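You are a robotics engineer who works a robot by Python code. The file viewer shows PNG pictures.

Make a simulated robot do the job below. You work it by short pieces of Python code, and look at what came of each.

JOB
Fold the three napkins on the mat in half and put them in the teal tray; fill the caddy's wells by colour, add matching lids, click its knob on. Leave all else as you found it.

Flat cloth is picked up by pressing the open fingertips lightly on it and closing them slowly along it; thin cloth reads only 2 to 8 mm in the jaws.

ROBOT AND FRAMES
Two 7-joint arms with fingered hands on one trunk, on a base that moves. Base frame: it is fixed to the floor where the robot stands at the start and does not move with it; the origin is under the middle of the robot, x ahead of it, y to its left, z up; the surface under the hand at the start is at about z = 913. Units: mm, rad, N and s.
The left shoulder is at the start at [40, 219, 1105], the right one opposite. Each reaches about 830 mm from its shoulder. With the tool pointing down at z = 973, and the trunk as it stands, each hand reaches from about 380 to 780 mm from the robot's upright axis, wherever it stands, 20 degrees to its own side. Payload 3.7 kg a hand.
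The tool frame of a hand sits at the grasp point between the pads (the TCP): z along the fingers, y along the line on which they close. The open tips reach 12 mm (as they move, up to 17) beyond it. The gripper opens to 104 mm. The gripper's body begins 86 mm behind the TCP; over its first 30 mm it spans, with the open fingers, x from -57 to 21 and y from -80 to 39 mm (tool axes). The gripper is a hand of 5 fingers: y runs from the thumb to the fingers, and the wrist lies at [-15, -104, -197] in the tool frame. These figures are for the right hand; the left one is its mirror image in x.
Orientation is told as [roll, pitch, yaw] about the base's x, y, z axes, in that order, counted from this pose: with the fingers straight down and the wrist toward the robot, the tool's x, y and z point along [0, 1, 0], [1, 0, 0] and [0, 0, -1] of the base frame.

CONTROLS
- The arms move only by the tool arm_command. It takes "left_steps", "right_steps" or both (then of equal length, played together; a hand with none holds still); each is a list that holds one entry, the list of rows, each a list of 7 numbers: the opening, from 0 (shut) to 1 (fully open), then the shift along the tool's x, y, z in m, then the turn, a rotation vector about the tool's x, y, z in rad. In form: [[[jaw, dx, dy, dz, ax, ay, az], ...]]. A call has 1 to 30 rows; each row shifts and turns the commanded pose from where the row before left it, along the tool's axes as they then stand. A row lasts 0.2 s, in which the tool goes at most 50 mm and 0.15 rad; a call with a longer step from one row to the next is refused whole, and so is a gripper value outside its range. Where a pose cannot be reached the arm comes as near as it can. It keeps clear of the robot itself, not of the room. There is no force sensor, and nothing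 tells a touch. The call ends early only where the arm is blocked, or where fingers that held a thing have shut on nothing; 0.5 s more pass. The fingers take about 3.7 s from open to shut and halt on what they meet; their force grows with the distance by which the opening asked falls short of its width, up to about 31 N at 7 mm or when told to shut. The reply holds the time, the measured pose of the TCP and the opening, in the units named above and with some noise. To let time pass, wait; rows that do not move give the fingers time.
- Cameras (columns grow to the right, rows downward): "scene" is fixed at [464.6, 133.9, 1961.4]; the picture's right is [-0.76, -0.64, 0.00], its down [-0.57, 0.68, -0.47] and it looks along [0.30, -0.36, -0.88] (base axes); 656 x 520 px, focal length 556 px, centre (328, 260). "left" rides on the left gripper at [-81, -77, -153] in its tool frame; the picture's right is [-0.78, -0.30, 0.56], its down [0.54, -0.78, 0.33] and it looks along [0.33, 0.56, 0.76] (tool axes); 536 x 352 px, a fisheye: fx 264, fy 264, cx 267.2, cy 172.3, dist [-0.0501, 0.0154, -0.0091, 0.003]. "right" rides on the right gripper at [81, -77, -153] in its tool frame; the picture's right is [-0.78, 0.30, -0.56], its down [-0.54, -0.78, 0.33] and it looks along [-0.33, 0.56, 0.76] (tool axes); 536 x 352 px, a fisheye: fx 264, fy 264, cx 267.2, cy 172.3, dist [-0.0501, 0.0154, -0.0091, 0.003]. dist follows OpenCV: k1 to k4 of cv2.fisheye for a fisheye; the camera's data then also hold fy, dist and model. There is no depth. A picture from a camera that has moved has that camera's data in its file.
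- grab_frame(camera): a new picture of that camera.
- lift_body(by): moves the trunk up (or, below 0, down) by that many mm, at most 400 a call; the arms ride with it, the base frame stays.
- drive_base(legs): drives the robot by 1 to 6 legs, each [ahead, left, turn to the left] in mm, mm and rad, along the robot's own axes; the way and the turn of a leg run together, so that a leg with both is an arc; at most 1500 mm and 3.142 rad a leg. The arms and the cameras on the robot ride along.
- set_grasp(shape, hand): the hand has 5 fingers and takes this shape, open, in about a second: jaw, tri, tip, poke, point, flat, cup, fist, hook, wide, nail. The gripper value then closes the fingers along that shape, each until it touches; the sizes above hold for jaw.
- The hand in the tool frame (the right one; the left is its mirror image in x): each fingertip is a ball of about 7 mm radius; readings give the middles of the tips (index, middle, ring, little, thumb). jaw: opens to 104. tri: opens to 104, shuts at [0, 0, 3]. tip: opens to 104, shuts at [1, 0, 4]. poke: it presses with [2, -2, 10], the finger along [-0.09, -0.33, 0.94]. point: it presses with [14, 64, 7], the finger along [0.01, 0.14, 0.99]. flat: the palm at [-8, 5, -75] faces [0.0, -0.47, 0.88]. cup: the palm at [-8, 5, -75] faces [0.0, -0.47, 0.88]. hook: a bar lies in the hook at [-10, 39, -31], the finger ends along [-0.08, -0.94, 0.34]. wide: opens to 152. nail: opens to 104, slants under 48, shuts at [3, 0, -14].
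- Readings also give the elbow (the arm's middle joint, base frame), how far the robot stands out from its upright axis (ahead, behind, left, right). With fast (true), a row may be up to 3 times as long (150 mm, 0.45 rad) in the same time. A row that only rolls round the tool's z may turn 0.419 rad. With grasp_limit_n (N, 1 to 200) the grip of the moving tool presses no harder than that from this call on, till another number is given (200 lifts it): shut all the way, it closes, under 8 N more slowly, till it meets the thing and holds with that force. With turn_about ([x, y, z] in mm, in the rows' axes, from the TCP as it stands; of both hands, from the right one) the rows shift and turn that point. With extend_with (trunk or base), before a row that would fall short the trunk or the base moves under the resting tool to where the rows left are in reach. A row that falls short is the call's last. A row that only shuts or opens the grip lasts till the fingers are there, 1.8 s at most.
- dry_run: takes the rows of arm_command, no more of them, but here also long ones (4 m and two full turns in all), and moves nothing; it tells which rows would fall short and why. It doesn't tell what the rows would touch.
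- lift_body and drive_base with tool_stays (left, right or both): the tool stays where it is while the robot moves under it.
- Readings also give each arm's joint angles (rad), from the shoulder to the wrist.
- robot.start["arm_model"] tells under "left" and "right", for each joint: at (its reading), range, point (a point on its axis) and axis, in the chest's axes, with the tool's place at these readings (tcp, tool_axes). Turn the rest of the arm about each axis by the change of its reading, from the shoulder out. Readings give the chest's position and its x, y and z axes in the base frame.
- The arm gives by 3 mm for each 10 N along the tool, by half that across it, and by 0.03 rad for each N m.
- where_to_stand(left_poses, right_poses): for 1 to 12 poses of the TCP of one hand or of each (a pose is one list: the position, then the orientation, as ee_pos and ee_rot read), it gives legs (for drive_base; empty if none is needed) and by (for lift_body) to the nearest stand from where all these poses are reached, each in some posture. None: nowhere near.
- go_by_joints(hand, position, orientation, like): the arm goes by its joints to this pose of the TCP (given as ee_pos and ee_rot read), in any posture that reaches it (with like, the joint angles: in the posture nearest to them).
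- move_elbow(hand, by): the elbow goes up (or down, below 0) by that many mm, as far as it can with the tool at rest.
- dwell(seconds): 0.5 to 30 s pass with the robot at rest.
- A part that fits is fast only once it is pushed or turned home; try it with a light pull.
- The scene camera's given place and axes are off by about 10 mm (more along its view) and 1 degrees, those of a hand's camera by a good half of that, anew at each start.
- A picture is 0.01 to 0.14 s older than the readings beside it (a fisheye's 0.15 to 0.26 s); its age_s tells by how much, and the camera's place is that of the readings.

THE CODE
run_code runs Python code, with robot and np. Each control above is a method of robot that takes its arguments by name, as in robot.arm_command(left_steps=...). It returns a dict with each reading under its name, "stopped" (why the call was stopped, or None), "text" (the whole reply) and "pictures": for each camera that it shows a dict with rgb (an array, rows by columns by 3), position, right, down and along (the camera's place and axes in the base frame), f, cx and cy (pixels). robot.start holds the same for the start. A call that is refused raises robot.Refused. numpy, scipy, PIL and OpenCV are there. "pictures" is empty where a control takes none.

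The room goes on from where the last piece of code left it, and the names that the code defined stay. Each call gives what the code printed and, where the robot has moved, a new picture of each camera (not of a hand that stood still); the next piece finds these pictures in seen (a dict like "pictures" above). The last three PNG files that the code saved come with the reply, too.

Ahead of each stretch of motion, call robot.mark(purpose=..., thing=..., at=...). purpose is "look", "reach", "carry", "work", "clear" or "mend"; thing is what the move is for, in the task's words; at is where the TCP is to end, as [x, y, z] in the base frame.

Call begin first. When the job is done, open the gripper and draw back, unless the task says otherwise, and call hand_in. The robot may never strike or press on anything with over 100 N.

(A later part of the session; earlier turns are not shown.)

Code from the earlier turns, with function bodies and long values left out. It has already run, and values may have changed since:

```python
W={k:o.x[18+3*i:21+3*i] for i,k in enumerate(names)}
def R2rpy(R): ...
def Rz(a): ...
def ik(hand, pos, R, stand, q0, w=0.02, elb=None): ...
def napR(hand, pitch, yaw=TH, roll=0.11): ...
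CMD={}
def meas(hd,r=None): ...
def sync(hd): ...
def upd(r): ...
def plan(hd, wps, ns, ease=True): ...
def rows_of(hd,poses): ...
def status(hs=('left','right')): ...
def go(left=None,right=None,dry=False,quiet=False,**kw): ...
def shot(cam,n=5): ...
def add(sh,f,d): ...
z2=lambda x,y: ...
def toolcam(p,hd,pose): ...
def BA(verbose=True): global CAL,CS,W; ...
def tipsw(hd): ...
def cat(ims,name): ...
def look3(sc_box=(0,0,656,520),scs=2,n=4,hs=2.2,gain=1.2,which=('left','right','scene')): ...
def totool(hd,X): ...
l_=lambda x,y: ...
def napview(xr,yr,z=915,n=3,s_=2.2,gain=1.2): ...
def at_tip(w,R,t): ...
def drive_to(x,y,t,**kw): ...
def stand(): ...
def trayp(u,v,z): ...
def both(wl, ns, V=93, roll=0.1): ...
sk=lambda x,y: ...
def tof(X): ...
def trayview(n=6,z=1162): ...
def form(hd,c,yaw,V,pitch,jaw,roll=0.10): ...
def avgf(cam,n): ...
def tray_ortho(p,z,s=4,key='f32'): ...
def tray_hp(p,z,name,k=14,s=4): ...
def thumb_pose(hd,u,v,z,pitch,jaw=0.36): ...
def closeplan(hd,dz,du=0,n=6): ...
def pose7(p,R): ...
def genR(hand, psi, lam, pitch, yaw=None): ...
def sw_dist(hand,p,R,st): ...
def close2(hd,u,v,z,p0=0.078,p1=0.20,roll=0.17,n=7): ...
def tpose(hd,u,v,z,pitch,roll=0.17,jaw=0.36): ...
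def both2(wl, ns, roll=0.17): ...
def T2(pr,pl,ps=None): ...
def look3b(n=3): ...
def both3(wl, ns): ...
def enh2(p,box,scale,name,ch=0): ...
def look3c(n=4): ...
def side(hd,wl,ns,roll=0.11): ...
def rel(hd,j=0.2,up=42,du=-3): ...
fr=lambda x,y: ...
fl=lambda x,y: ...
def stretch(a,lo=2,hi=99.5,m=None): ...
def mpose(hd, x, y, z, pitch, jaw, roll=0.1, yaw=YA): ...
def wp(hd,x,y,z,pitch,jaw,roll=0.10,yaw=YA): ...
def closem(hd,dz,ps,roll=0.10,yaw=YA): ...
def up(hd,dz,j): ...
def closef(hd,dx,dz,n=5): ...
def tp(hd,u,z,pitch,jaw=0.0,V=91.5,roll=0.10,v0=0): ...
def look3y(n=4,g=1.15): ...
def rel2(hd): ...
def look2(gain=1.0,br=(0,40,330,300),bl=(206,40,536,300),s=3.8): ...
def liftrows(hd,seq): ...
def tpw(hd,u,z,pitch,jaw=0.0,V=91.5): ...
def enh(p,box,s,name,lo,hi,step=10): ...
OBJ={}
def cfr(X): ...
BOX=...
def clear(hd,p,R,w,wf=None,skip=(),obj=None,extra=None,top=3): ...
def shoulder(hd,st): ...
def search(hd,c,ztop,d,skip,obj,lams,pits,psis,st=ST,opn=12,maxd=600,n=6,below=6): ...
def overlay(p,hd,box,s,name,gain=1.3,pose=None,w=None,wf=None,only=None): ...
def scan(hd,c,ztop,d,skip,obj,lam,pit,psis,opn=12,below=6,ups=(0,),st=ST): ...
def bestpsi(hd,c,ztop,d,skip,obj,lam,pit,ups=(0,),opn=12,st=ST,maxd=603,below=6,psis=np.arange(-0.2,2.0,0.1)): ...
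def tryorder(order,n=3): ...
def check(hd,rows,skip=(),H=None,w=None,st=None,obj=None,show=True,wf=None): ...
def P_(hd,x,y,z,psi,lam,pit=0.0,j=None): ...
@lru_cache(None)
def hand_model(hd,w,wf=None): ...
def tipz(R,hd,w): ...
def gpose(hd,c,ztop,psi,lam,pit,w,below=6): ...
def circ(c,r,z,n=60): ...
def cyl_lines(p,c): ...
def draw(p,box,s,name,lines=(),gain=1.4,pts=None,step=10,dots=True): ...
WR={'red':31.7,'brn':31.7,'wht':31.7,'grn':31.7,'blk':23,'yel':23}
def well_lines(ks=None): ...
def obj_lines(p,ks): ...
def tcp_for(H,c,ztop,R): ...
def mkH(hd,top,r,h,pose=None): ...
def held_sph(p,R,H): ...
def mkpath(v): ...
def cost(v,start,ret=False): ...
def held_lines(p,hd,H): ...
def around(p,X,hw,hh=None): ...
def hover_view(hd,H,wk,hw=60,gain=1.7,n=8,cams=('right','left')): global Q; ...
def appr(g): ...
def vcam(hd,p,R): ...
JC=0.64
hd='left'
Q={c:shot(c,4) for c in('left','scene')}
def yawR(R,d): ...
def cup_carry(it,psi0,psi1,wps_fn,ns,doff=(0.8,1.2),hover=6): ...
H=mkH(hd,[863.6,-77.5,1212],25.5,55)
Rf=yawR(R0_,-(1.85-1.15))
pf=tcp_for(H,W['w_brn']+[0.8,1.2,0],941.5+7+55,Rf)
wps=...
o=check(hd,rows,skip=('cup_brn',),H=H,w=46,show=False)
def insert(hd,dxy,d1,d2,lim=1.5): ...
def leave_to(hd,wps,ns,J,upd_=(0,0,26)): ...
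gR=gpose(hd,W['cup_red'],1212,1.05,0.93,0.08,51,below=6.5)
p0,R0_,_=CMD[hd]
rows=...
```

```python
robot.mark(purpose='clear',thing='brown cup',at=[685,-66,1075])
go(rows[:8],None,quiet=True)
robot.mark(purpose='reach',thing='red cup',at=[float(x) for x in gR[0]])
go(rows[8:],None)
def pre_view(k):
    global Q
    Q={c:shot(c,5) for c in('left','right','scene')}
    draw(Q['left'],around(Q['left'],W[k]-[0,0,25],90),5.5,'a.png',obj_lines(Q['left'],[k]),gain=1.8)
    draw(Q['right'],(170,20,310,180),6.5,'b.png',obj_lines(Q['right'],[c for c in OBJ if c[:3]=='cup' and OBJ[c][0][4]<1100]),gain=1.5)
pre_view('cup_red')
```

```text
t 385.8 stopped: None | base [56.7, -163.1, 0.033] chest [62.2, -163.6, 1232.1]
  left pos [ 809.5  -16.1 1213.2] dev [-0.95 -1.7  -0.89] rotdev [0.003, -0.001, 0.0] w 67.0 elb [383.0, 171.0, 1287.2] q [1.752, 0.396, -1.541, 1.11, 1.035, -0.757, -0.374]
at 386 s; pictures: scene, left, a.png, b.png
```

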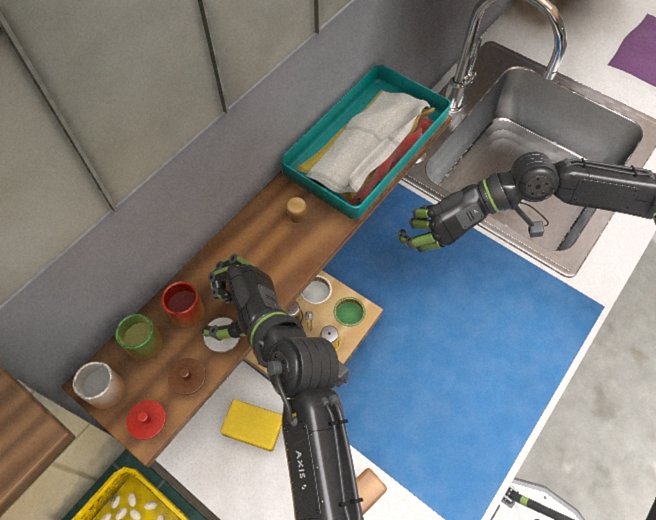

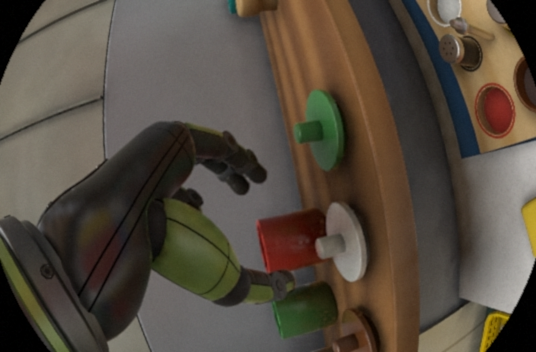

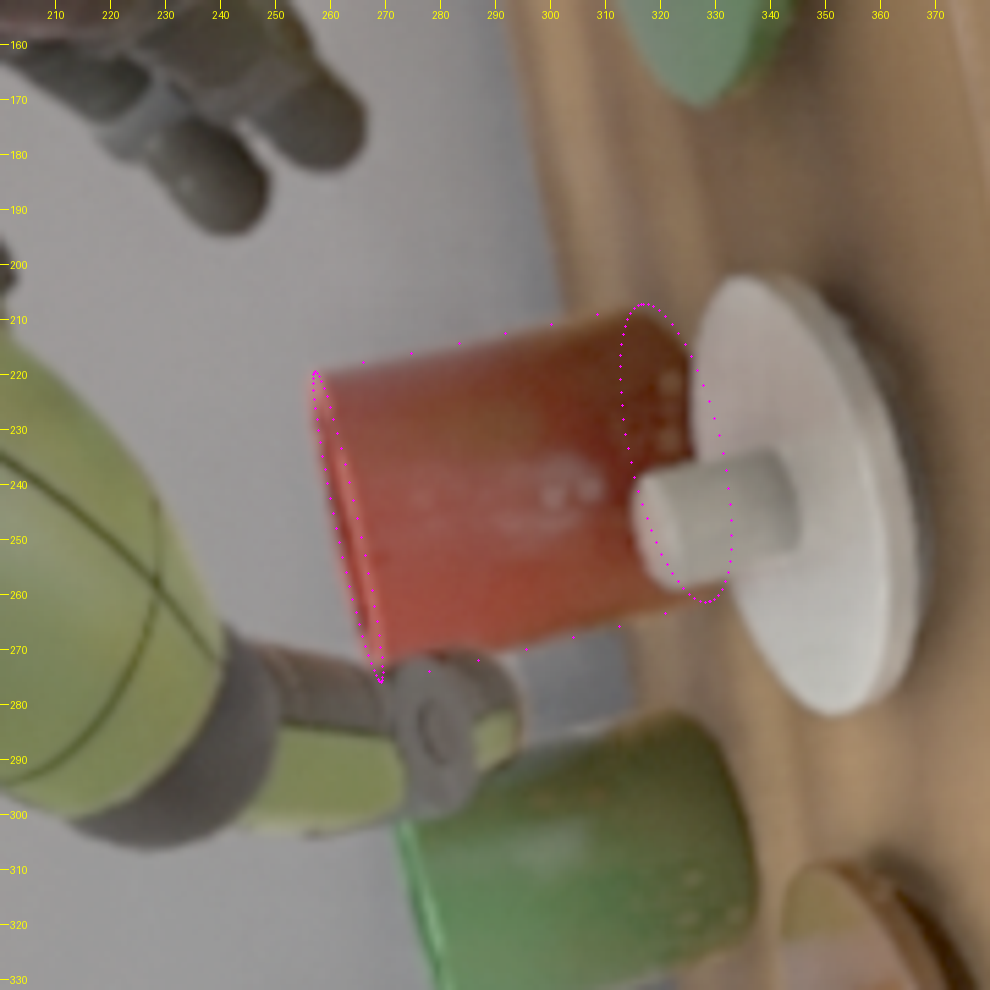

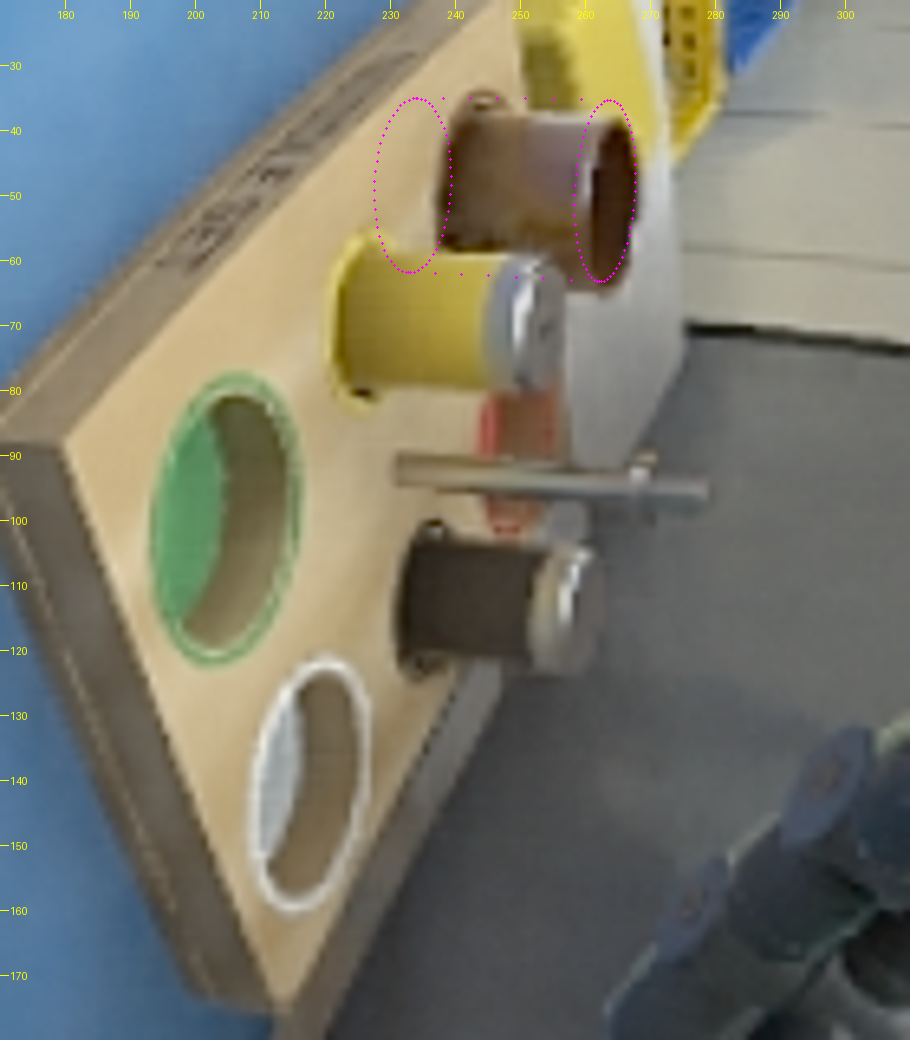

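```python
print(status())
print(CMD['left'], gR)
print(OBJ)
print(BOX)
print(W)
```

```text
t 385.8 stopped: None | base [56.7, -163.1, 0.033] chest [62.2, -163.6, 1232.1]
  left pos [ 809.5  -16.1 1213.2] dev [-0.95 -1.7  -0.89] rotdev [0.003, -0.001, 0.0] w 67.0 elb [383.0, 171.0, 1287.2] q [1.752, 0.396, -1.541, 1.11, 1.035, -0.757, -0.374]
  right pos [ 699.7 -388.3 1085.7] dev [-0.3 -3.3  0.7] rotdev [0.0, -0.002, -0.002] w 41.9 elb [301.0, -630.1, 1217.0] q [1.471, 0.998, -1.436, 1.496, 1.967, -0.675, -1.63]
None
(array([ 810.45,  -14.4 , 1214.09]), array([[ 0.47,  0.53,  0.7 ],
       [ 0.37, -0.84,  0.39],
       [ 0.8 ,  0.08, -0.6 ]]), 0.64) (array([ 854.27,    9.67, 1198.09]), array([[ 0.47,  0.53,  0.7 ],
       [ 0.37, -0.84,  0.39],
       [ 0.8 ,  0.08, -0.6 ]]))
{'cup_wht': [(np.float64(854.9198232260665), np.float64(168.6253740334978), 25.7, 1157, 1212)], 'lid_wht': [(np.float64(787.254716294955), np.float64(3.3460696907337226), 27, 1157, 1169), (np.float64(787.254716294955), np.float64(3.3460696907337226), 6.3, 1169, 1182.5)], 'cup_grn': [(np.float64(866.0599101242868), np.float64(87.21527655487027), 25.7, 1157, 1212)], 'lid_grn': [(np.float64(789.2147276410162), np.float64(-70.68981988348128), 27, 1157, 1169), (np.float64(789.2147276410162), np.float64(-70.68981988348128), 6.3, 1169, 1182.5)], 'cup_red': [(np.float64(856.7336085374872), np.float64(11.024492599936945), 25.7, 1157, 1212)], 'lid_red': [(np.float64(779.1644620613954), np.float64(159.2680586099298), 27, 1157, 1169), (np.float64(779.1644620613954), np.float64(159.2680586099298), 6.3, 1169, 1182.5)], 'cup_brn': [(np.float64(707.9686219580892), np.float64(-78.94742742524964), 25.5, 922, 978)], 'lid_brn': [(np.float64(780.794574677988), np.float64(80.44029280511154), 27, 1157, 1169), (np.float64(780.794574677988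), np.float64(80.44029280511154), 6.3, 1169, 1182.5)], 'sh_yel': [(710, -154, 16.5, 922, 985)], 'sh_blk': [(799, -147, 16.5, 922, 985)], 'knob': [(np.float64(843.0279295897298), np.float64(-226.90624873041938), 14.5, 1157, 1194)], 'post': [(754, -150, 5, 941, 1000), (754, -150, 8.5, 1000, 1004), (754, -150, 4.5, 1004, 1020)], 'brush': [(490.0, 0, 28, 910, 958), (491.8, 15, 28, 910, 958), (493.6, 30, 28, 910, 958), (495.4, 45, 28, 910, 958), (497.2, 60, 28, 910, 958), (499.0, 75, 28, 910, 958), (500.8, 90, 28, 910, 958), (502.6, 105, 28, 910, 958)], 'sponge': [(700, 45, 38, 910, 945), (740, 60, 38, 910, 945)]}
{'shelf': (743.5, 917, -617, 167, 1140, 1157), 'wall': (916, 1200, -2000, 175, 0, 1383), 'caddy': (652, 831, -301, -68, 900, 942), 'counter': (290, 917, -2000, 170, 0, 914.5), 'tray': (746, 917, -616, -312, 1157, 1195)}
{'red_FL': array([570.92, -51.18, 913.99]), 'red_FR': array([ 576.38, -296.91,  914.52]), 'red_NR': array([ 327.7 , -300.36,  914.12]), 'red_NL': array([321.84, -53.4 , 914.09]), 'red_C': array([ 460.29, -182.23,  914.17]), 'yel_FL': array([ 581.39, -316.33,  914.05]), 'yel_FR': array([ 588.34, -563.21,  914.11]), 'yel_NR': array([ 339.14, -570.56,  914.11]), 'yel_NL': array([ 331.73, -321.59,  914.16]), 'yel_C': array([ 470.96, -449.95,  914.16]), 'wh_NL': array([ 600.72, -310.39,  913.93]), 'wh_NR': array([ 607.01, -557.46,  914.05]), 'wh_FL': array([ 849.92, -305.  ,  913.91]), 'wh_C': array([ 739.82, -437.4 ,  914.16]), 'w_red': array([788.73, -73.11, 941.48]), 'w_brn': array([707.97, -78.95, 941.28]), 'w_yel': array([ 709.88, -154.1 ,  941.68]), 'w_grn': array([ 718.67, -228.09,  941.29]), 'w_wht': array([ 799.92, -222.15,  941.27]), 'w_blk': array([ 799.03, -146.82,  941.45]), 'lid_grn': array([ 789.21,  -70.69, 1182.01]), 'lid_wht': array([ 787.25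,    3.35, 1181.88]), 'lid_brn': array([ 780.79,   80.44, 1181.55]), 'lid_red': array([ 779.16,  159.27, 1181.98]), 'cup_brn': array([ 863.61,  -77.5 , 1212.55]), 'cup_red': array([ 856.73,   11.02, 1212.41]), 'cup_grn': array([ 866.06,   87.22, 1212.04]), 'cup_wht': array([ 854.92,  168.63, 1212.04]), 'sh_yel': array([ 861.67, -164.13, 1219.37]), 'sh_blk': array([ 802.11, -163.32, 1219.35]), 'knob': array([ 843.03, -226.91, 1193.93]), 'tray_FL': array([ 922.45, -280.59, 1194.66]), 'cnt_FL': array([911.4 , 206.14, 903.83]), 'mat_FL': array([883.85, -26.32, 911.92]), 'mat_NR': array([ 335.77, -581.13,  909.53]), 'mat_NL': array([315.91, -49.35, 916.81]), 'wh_FR': array([ 858.76, -550.  ,  914.03]), 'cad_NLb': array([655.79, -41.78, 916.62]), 'cad_NRb': array([ 673.1 , -273.13,  915.35]), 'shelf_NLt': array([ 736.2 ,  197.14, 1153.98]), 'cad_NRt': array([ 670.34, -273.43,  942.83]), 'cad_FRt': array([ 842.14, -260.07,  942.33]), 'shelf_NRt': array([ 769.83, -585.1 , 1158.27]), 'shelf_NRb': array([ 767.16, -583.67, 1141.67])}
at 386 s; pictures: none, as the robot has not moved
```

```python
hd='left'
pg=gR[0]+[0.8,1.0,0]-2.0*appr(gR); R=gR[1]
rows=plan(hd,[(pg,R,0.62)],[6])
check(hd,rows,skip=('cup_red',),show=False)
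robot.mark(purpose='reach',thing='red cup',at=pg.tolist())
go(rows)
go([(pg,R,.56),(pg,R,0),(pg,R,0)],grasp_limit_n=12)
print(tipsw(hd).round(1))
Q={c:shot(c,5) for c in('left','right','scene')}
draw(Q['left'],around(Q['left'],W['cup_red']-[0,0,25],90),5.5,'a.png',obj_lines(Q['left'],['cup_red']),gain=1.8)
draw(Q['scene'],around(Q['scene'],W['cup_red']-[0,0,25],45),10,'b.png',obj_lines(Q['scene'],['cup_red']),gain=1.3)
```

```text
left min clear (15.4, 'cup_grn', 'thumb') max reach 583
t 387.5 stopped: None | base [56.7, -163.1, 0.033] chest [62.5, -163.6, 1232.3]
  left pos [ 856.7   10.6 1197.3] dev [-0.12 -1.03 -0.79] rotdev [0.002, 0.001, 0.002] w 64.0 elb [394.9, 137.0, 1276.1] q [1.707, 0.284, -1.524, 0.764, 1.237, -0.635, -0.689]
t 389.4 stopped: None | base [56.7, -163.1, 0.033] chest [62.5, -163.6, 1232.3]
  left pos [ 856.7   10.4 1197.4] dev [-0.12 -1.23 -0.69] rotdev [0.002, -0.001, 0.002] w 44.6 elb [394.9, 137.0, 1276.1] q [1.707, 0.284, -1.524, 0.766, 1.236, -0.635, -0.688]
[[ 871.2  -17.4 1189.8]
 [ 879.3   -9.9 1204.8]
 [ 820.6    2.2 1253.6]
 [ 821.3    3.6 1266.5]
 [ 842.4   38.3 1193.2]]
at 389 s; pictures: scene, left, a.png, b.png
```

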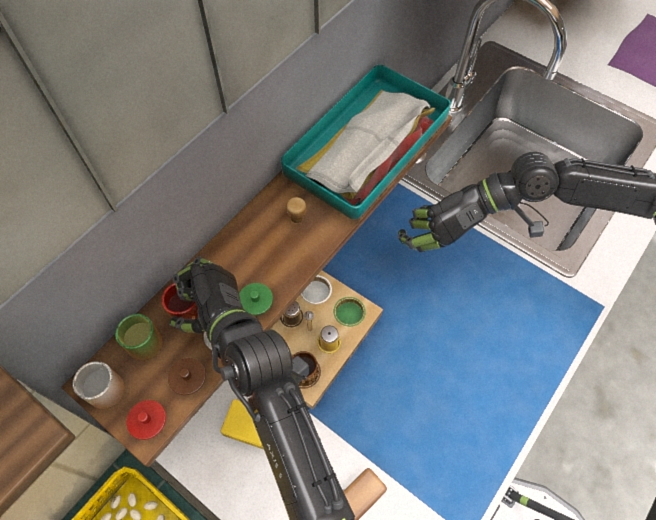

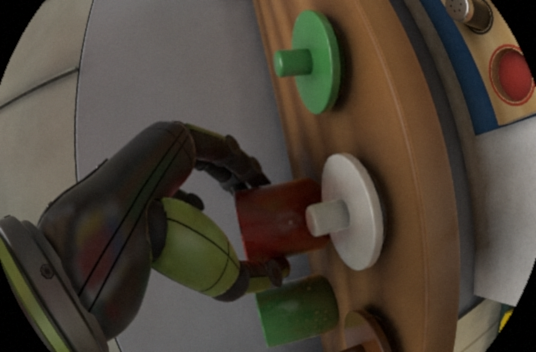

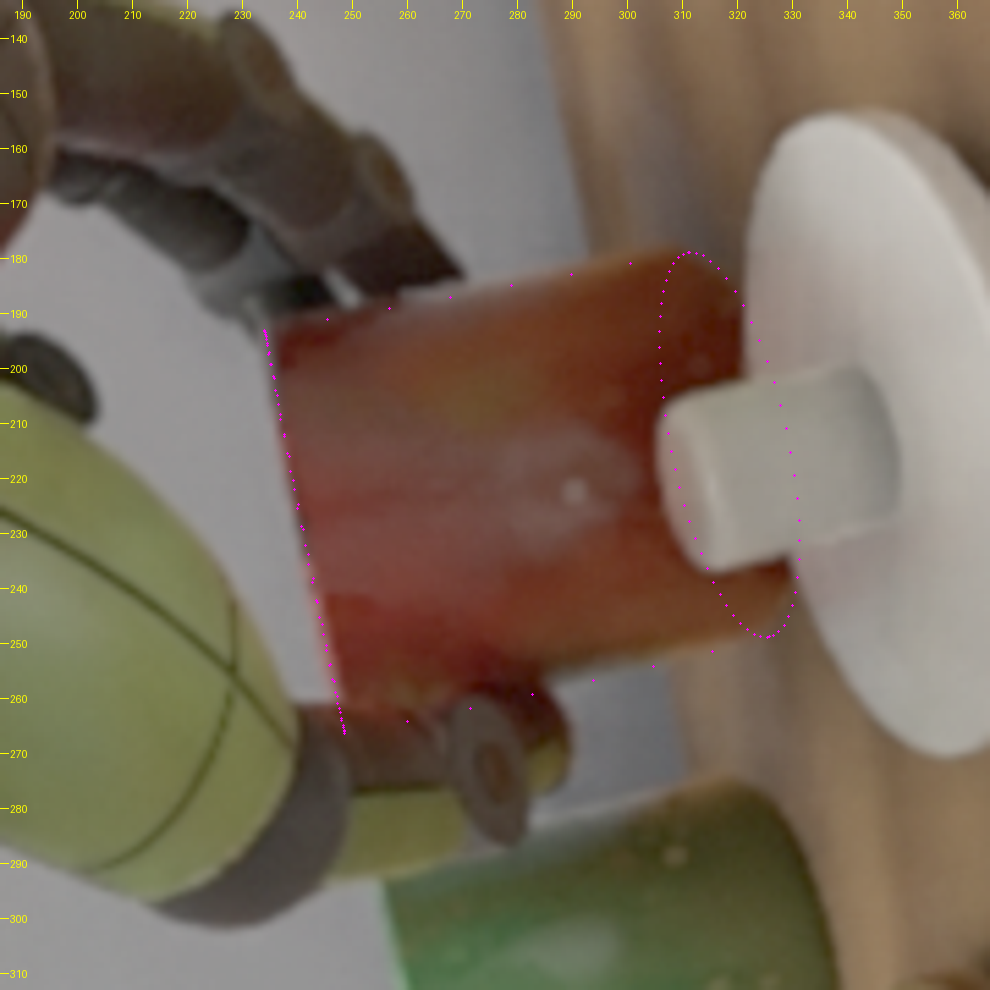

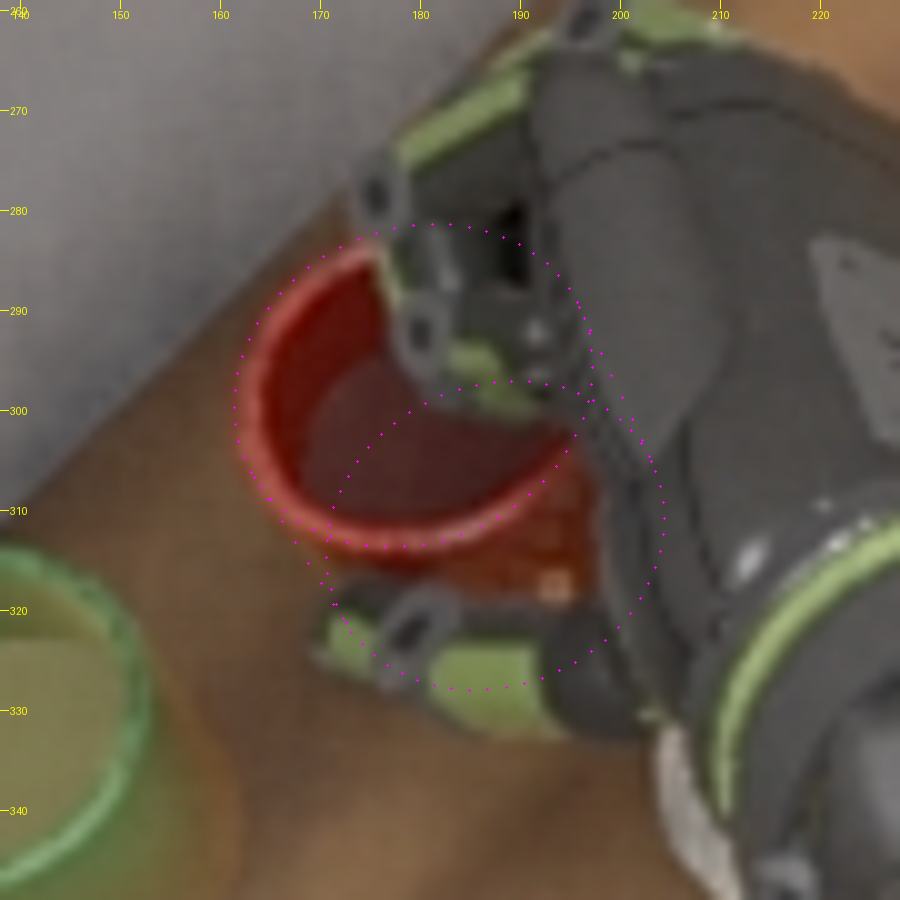

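```python
H=mkH(hd,[856.9,10.7,1212],25.5,55); print(H[0])
p0,R0_,_=CMD[hd]
tgt=W['w_red'][:2]+[0.5,1.4]
for psi in(1.45,1.5,1.55,1.6,1.65,1.7,1.8):
    Rp=yawR(R0_,-(psi-1.05)); ph=tcp_for(H,tgt,941.5+55+7,Rp); pe=tcp_for(H,tgt,978,Rp)
    print(psi,ph.round(1),clear(hd,ph,Rp,45,None,('cup_red',),top=2),clear(hd,pe,Rp,62,None,('cup_red',),top=2),round(sw_dist(hd,pe,Rp,stand())))
```

```text
[11.89  1.01 -8.42]
1.45 [788.9 -71.9 988.9] [(14.3, 'post', 'index'), (17.2, 'sh_blk', 'index')] [(7.0, 'sh_blk', 'middle'), (7.7, 'caddy', 'index')] 551
1.5 [788.9 -71.9 988.9] [(15.6, 'post', 'index'), (18.5, 'sh_blk', 'index')] [(7.7, 'caddy', 'index'), (7.9, 'sh_blk', 'middle')] 555
1.55 [788.9 -71.9 988.9] [(17.3, 'post', 'index'), (19.9, 'sh_blk', 'index')] [(7.7, 'caddy', 'index'), (9.0, 'sh_blk', 'middle')] 560
1.6 [788.9 -71.9 988.9] [(19.2, 'post', 'index'), (21.1, 'sh_blk', 'index')] [(7.7, 'caddy', 'index'), (10.3, 'sh_blk', 'middle')] 565
1.65 [788.9 -71.9 988.9] [(21.1, 'post', 'index'), (22.4, 'sh_blk', 'index')] [(7.7, 'caddy', 'index'), (9.7, 'cup_brn', 'index')] 570
1.7 [788.9 -71.8 988.9] [(23.1, 'post', 'index'), (23.5, 'sh_blk', 'index')] [(7.7, 'caddy', 'index'), (8.3, 'cup_brn', 'index')] 576
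1.8 [788.8 -71.8 988.9] [(23.7, 'sh_blk', 'middle'), (26.8, 'post', 'index')] [(5.8, 'cup_brn', 'index'), (7.7, 'caddy', 'index')] 589
at 389 s; pictures: none, as the robot has not moved
```

```python
Rp=yawR(R0_,-(1.6-1.05)); ph=tcp_for(H,tgt,941.5+55+7,Rp)
wps=[(p0+[-2,0,14],R0_,0),(p0+[-22,-6,41],R0_,0),(np.array([760,-25,1241.]),yawR(R0_,-0.1),0),(np.array([698,-45,1222.]),yawR(R0_,-0.3),0),(np.array([688,-58,1130.]),yawR(R0_,-0.48),0),(np.array([700,-66,1048.]),Rp,0),(np.array([740,-69,1034.]),Rp,0),(np.array([780,-71.5,1031.]),Rp,0),(ph+[0,0,18],Rp,0),(ph,Rp,0)]
rows=plan(hd,wps,[2,3,3,3,4,4,2,2,3,3])
o=check(hd,rows,skip=('cup_red',),H=H,w=45)
```

```text
(0, [856, 12, 1203], (3.2, 'shelf', 'held'), 583)
(1, [855, 12, 1212], (10.2, 'shelf', 'held'), 583)
(2, [851, 11, 1222], (17.0, 'lid_wht', 'held'), 582)
(3, [844, 9, 1233], (21.1, 'lid_wht', 'held'), 577)
(4, [835, 6, 1239], (23.7, 'lid_wht', 'held'), 569)
(5, [816, -2, 1240], (17.3, 'lid_wht', 'held'), 552)
(6, [787, -14, 1241], (17.5, 'lid_wht', 'held'), 525)
(7, [760, -25, 1241], (17.9, 'lid_wht', 'held'), 501)
(8, [735, -33, 1238], (26.3, 'lid_wht', 'held'), 478)
(9, [711, -40, 1231], (34.6, 'lid_grn', 'held'), 457)
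(10, [698, -45, 1222], (33.8, 'shelf', 'held'), 446)
(11, [694, -49, 1206], (28.5, 'shelf', 'held'), 442)
(12, [691, -52, 1182], (28.2, 'shelf', 'held'), 438)
(13, [689, -55, 1155], (30.9, 'shelf', 'held'), 436)
(14, [688, -58, 1130], (32.4, 'shelf', 'held'), 437)
(15, [689, -60, 1107], (33.7, 'shelf', 'held'), 440)
(16, [691, -62, 1083], (44.4, 'shelf', 'held'), 445)
(17, [695, -64, 1062], (43.9, 'cup_brn', 'held'), 453)
(18, [700, -66, 1048], (29.5, 'cup_brn', 'held'), 460)
(19, [716, -68, 1039], (20.7, 'cup_brn', 'held'), 478)
(20, [740, -69, 1034], (15.6, 'cup_brn', 'held'), 502)
(21, [764, -71, 1032], (14.9, 'cup_brn', 'held'), 526)
(22, [780, -72, 1031], (13.5, 'shelf', 'palm'), 542)
(23, [785, -72, 1025], (15.0, 'shelf', 'palm'), 548)
(24, [788, -72, 1016], (20.0, 'shelf', 'palm'), 552)
(25, [789, -72, 1007], (23.5, 'post', 'index'), 555)
(26, [789, -72, 999], (16.7, 'caddy', 'held'), 556)
(27, [789, -72, 992], (9.6, 'caddy', 'held'), 558)
(28, [789, -72, 989], (6.4, 'caddy', 'held'), 559)
at 389 s; pictures: none, as the robot has not moved
```

```python
robot.mark(purpose='carry',thing='red cup',at=(ph-[0,0,25]).tolist())
go(rows)
pm,Rm=meas(hd); print((pm+Rm@H[0]).round(1),(Rm@H[4]).round(3),W['w_red'])
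hover_view(hd,H,'red',hw=70,cams=('left','right'))
```

```text
t 395.6 stopped: None | base [56.7, -163.1, 0.033] chest [62.4, -163.5, 1233.1]
  left pos [789.  -73.  987.8] dev [ 0.13 -1.13 -1.1 ] rotdev [0.0, -0.006, 0.001] w 44.3 elb [375.2, 173.2, 1151.0] q [1.281, 0.403, -1.422, 0.983, 1.911, -0.384, -1.735]
[ 789.3  -72.8 1002.4] [-0.  0.  1.] [788.73 -73.11 941.48]
at 396 s; pictures: scene, left, a.png, b.png
```

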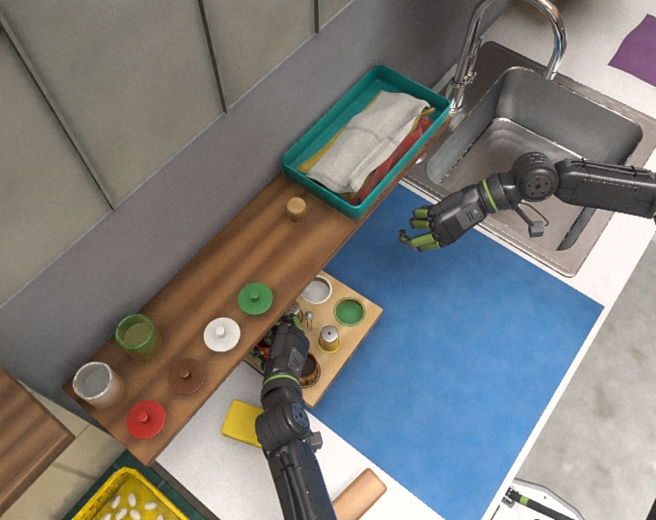

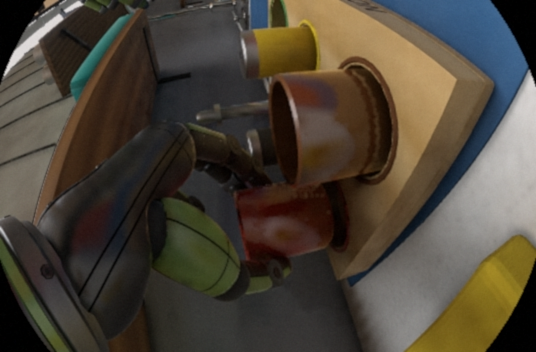

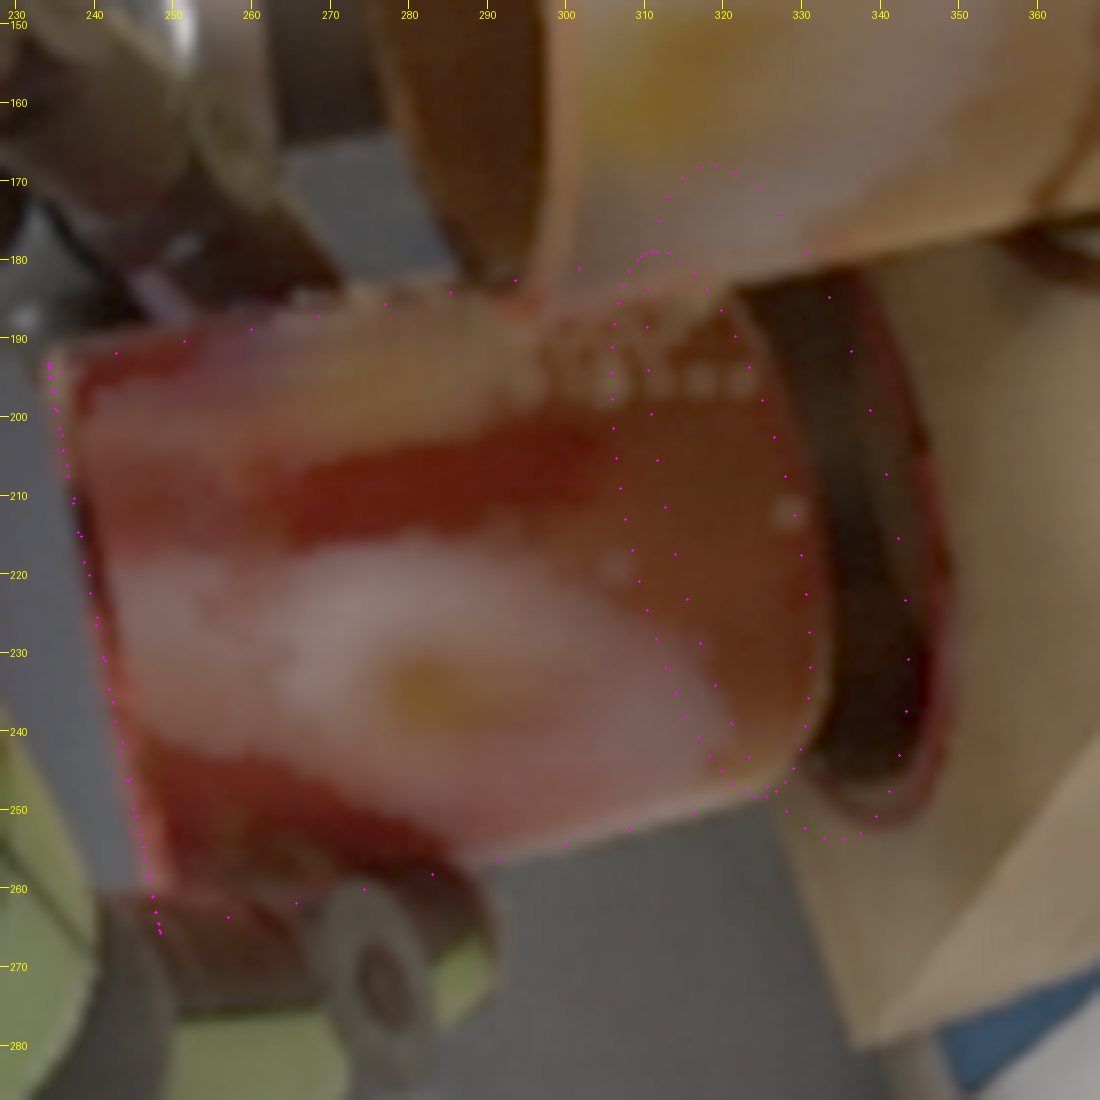

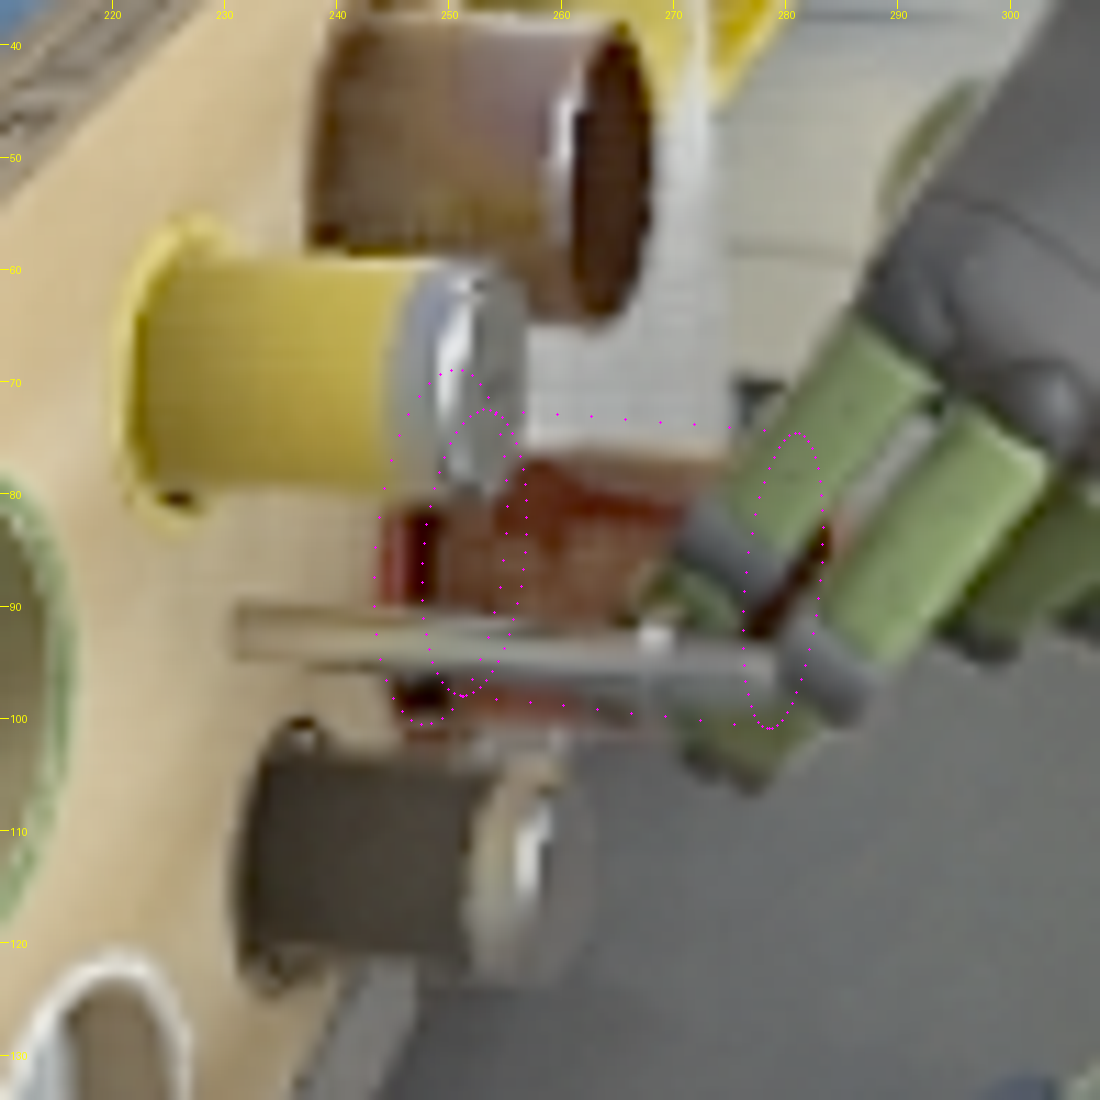

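```python
print(WR)
draw(Q['left'],(230,10,430,290),4,'a.png',obj_lines(Q['left'],['cup_brn','sh_yel','post'])+well_lines(),gain=1.9)
draw(Q['left'],(290,170,370,270),11,'b.png',held_lines(Q['left'],hd,H)+well_lines(['red'])+[circ(W['w_red'],27.3,941.5,60)],gain=2.6)
print(Q['left']['position'])
```

```text
{'red': 31.7, 'brn': 31.7, 'wht': 31.7, 'grn': 31.7, 'blk': 23, 'yel': 23}
[ 622.56   -0.63 1002.31]
at 396 s; pictures: a.png, b.png
```

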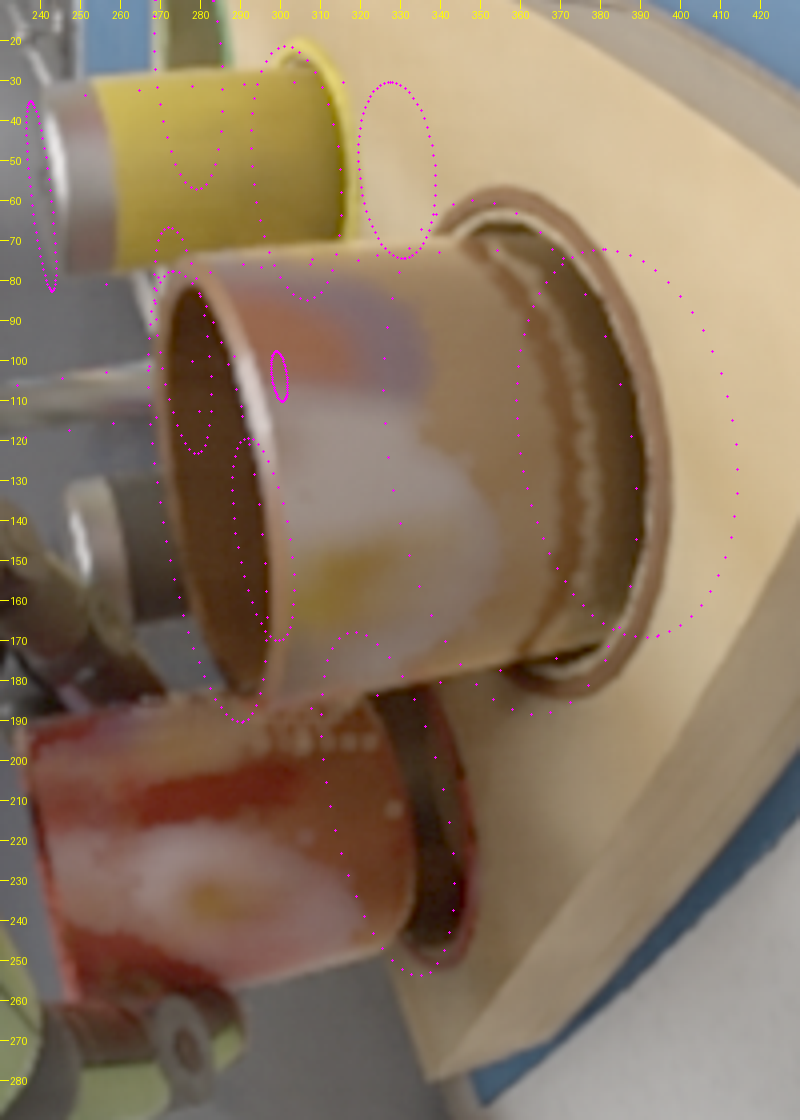

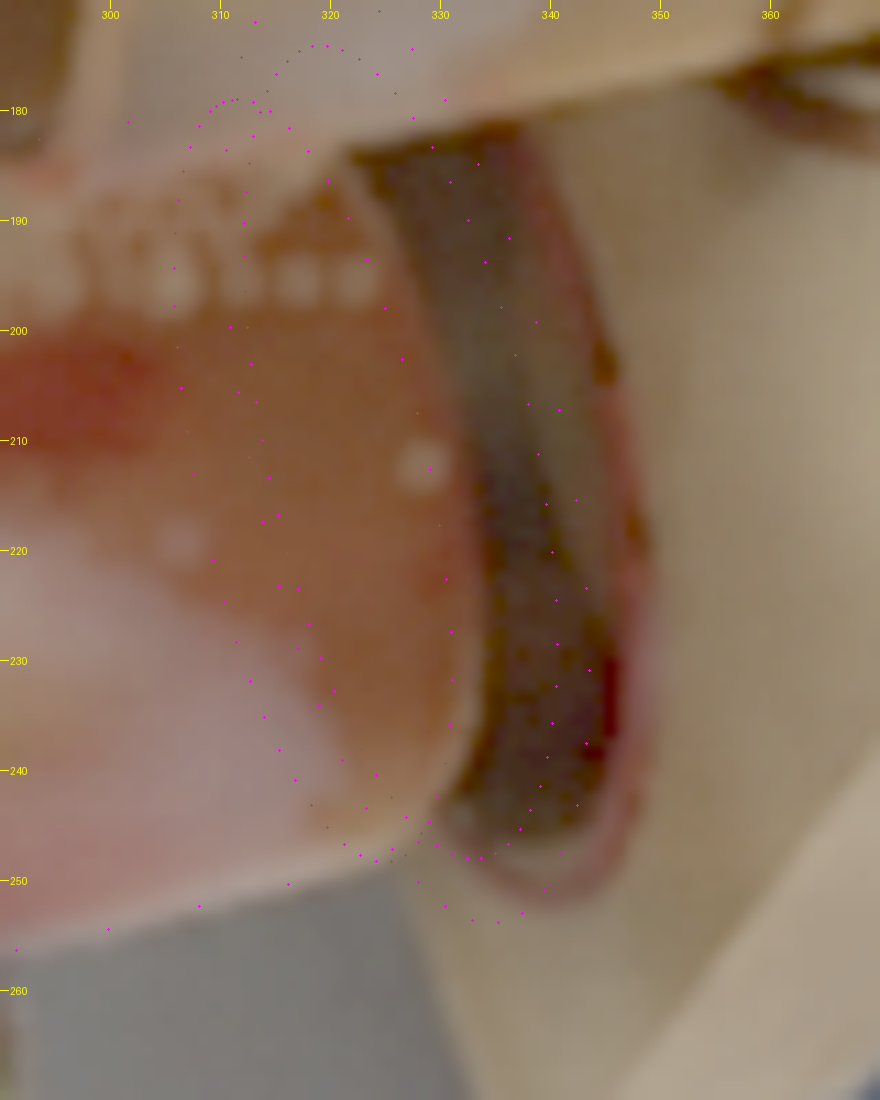

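```python
insert(hd,(-0.8,0.4),14,26)
pm,Rm=meas(hd); print((pm+Rm@H[0]).round(1))
hover_view(hd,H,'red',hw=70,cams=('left','right'))
```

```text
t 397.4 stopped: None | base [56.7, -163.1, 0.033] chest [62.4, -163.6, 1233.1]
  left pos [787.7 -72.6 974.5] dev [-0.37 -1.13 -0.4 ] rotdev [0.0, -0.006, 0.001] w 43.4 elb [373.1, 170.8, 1142.0] q [1.248, 0.394, -1.396, 0.965, 1.915, -0.38, -1.773]
t 398.8 stopped: None | base [56.7, -163.1, 0.033] chest [62.2, -163.5, 1233.1]
  left pos [788.8 -72.3 962.7] dev [ 0.73 -0.83 -0.2 ] rotdev [0.002, -0.006, 0.001] w 43.8 elb [372.0, 165.0, 1132.1] q [1.215, 0.377, -1.363, 0.932, 1.927, -0.386, -1.829]
[789.1 -72.2 977.3]
at 399 s; pictures: scene, left, a.png, b.png
```

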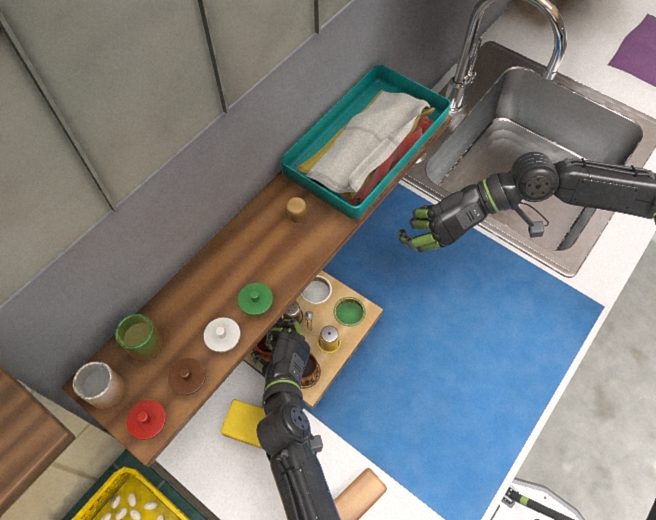

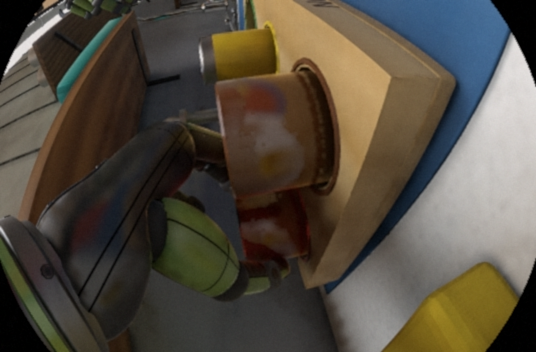

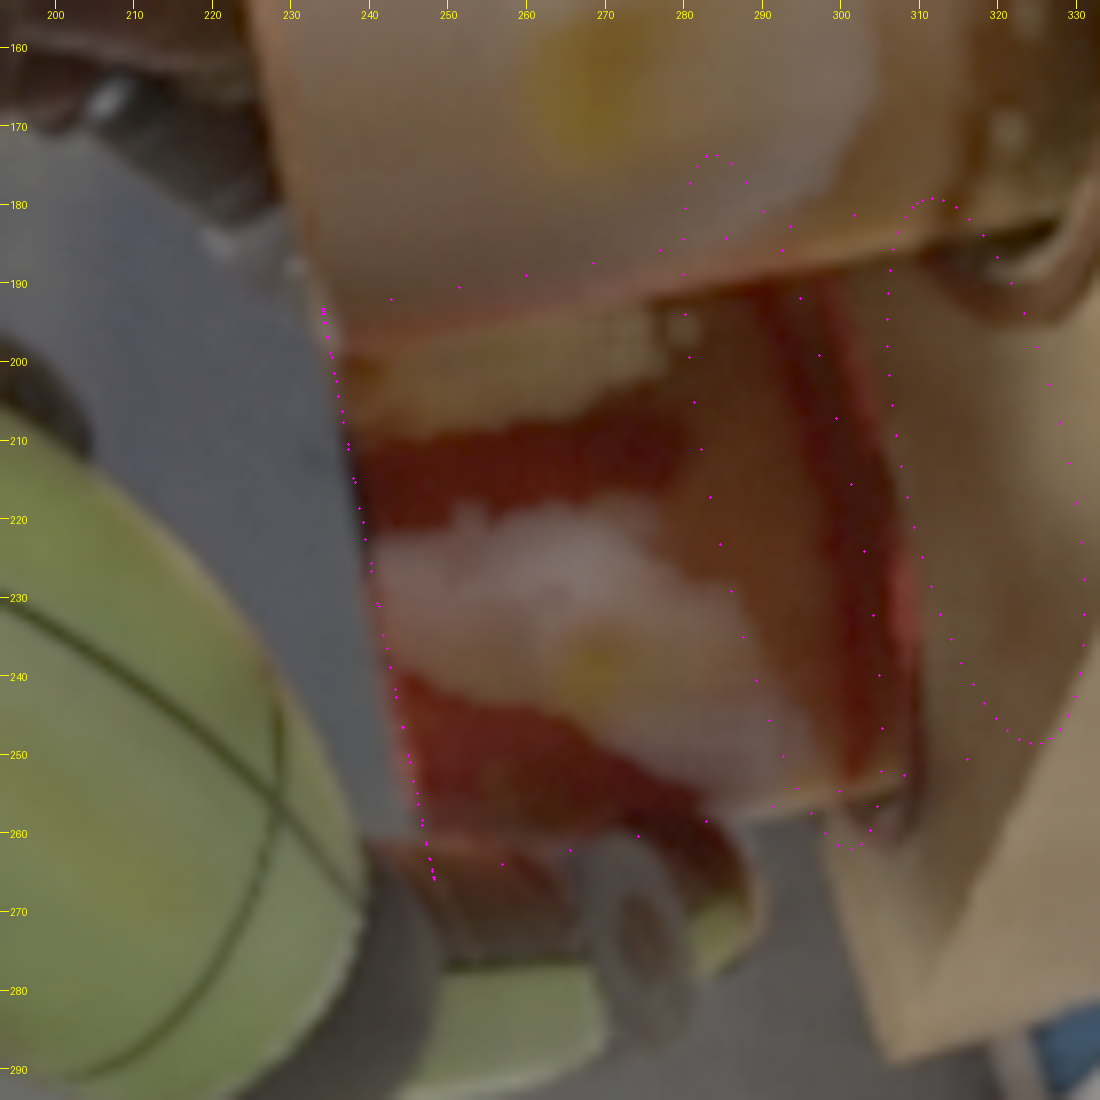

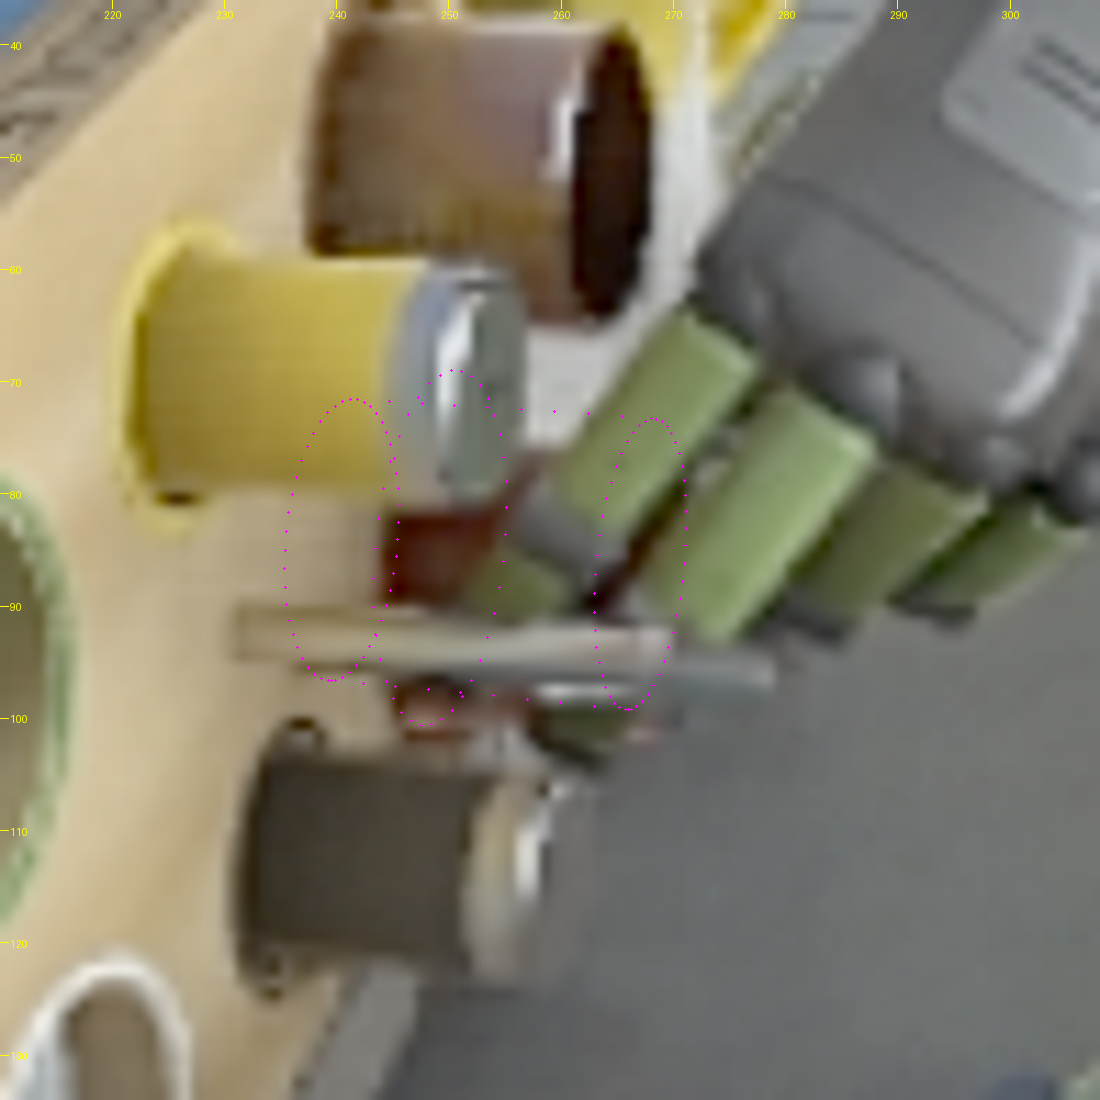

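```python
OBJ['cup_red']=[(*W['w_red'][:2],25.5,922,978)]
st=stand()
for lam,pit in((0.93,0.08),(1.0,0.04),(1.0,0.08)):
    print(lam,pit)
    print(' pick ',scan(hd,W['cup_grn'],1212,51,('cup_grn',),None,lam,pit,(0.9,1.0,1.1,1.2),st=st))
    print(' place',scan(hd,W['w_grn'],978,51,('cup_grn',),None,lam,pit,(1.0,1.1,1.2,1.3,1.4),ups=(0,25),st=st))
```

```text
0.93 0.08
 pick   0.9:12(wall,mid)/589 1.0:14(wall,mid)/590 1.1:14(cup_wht,thu)/593 1.2:12(cup_wht,thu)/599
 place  1.0:8(caddy,ind)/537 1.1:8(caddy,ind)/529 1.2:8(caddy,ind)/523 1.3:8(caddy,ind)/520 1.4:8(caddy,ind)/518
1.0 0.04
 pick   0.9:12(wall,mid)/585 1.0:14(wall,mid)/585 1.1:14(cup_wht,thu)/587 1.2:12(cup_wht,thu)/591
 place  1.0:8(caddy,ind)/541 1.1:8(caddy,ind)/531 1.2:8(caddy,ind)/524 1.3:8(caddy,ind)/519 1.4:8(caddy,ind)/516
1.0 0.08
 pick   0.9:12(wall,mid)/582 1.0:15(wall,mid)/581 1.1:14(cup_wht,thu)/584 1.2:12(cup_wht,thu)/589
 place  1.0:8(caddy,ind)/538 1.1:8(caddy,ind)/529 1.2:8(caddy,ind)/522 1.3:8(caddy,ind)/517 1.4:8(caddy,ind)/516
at 399 s; pictures: none, as the robot has not moved
```

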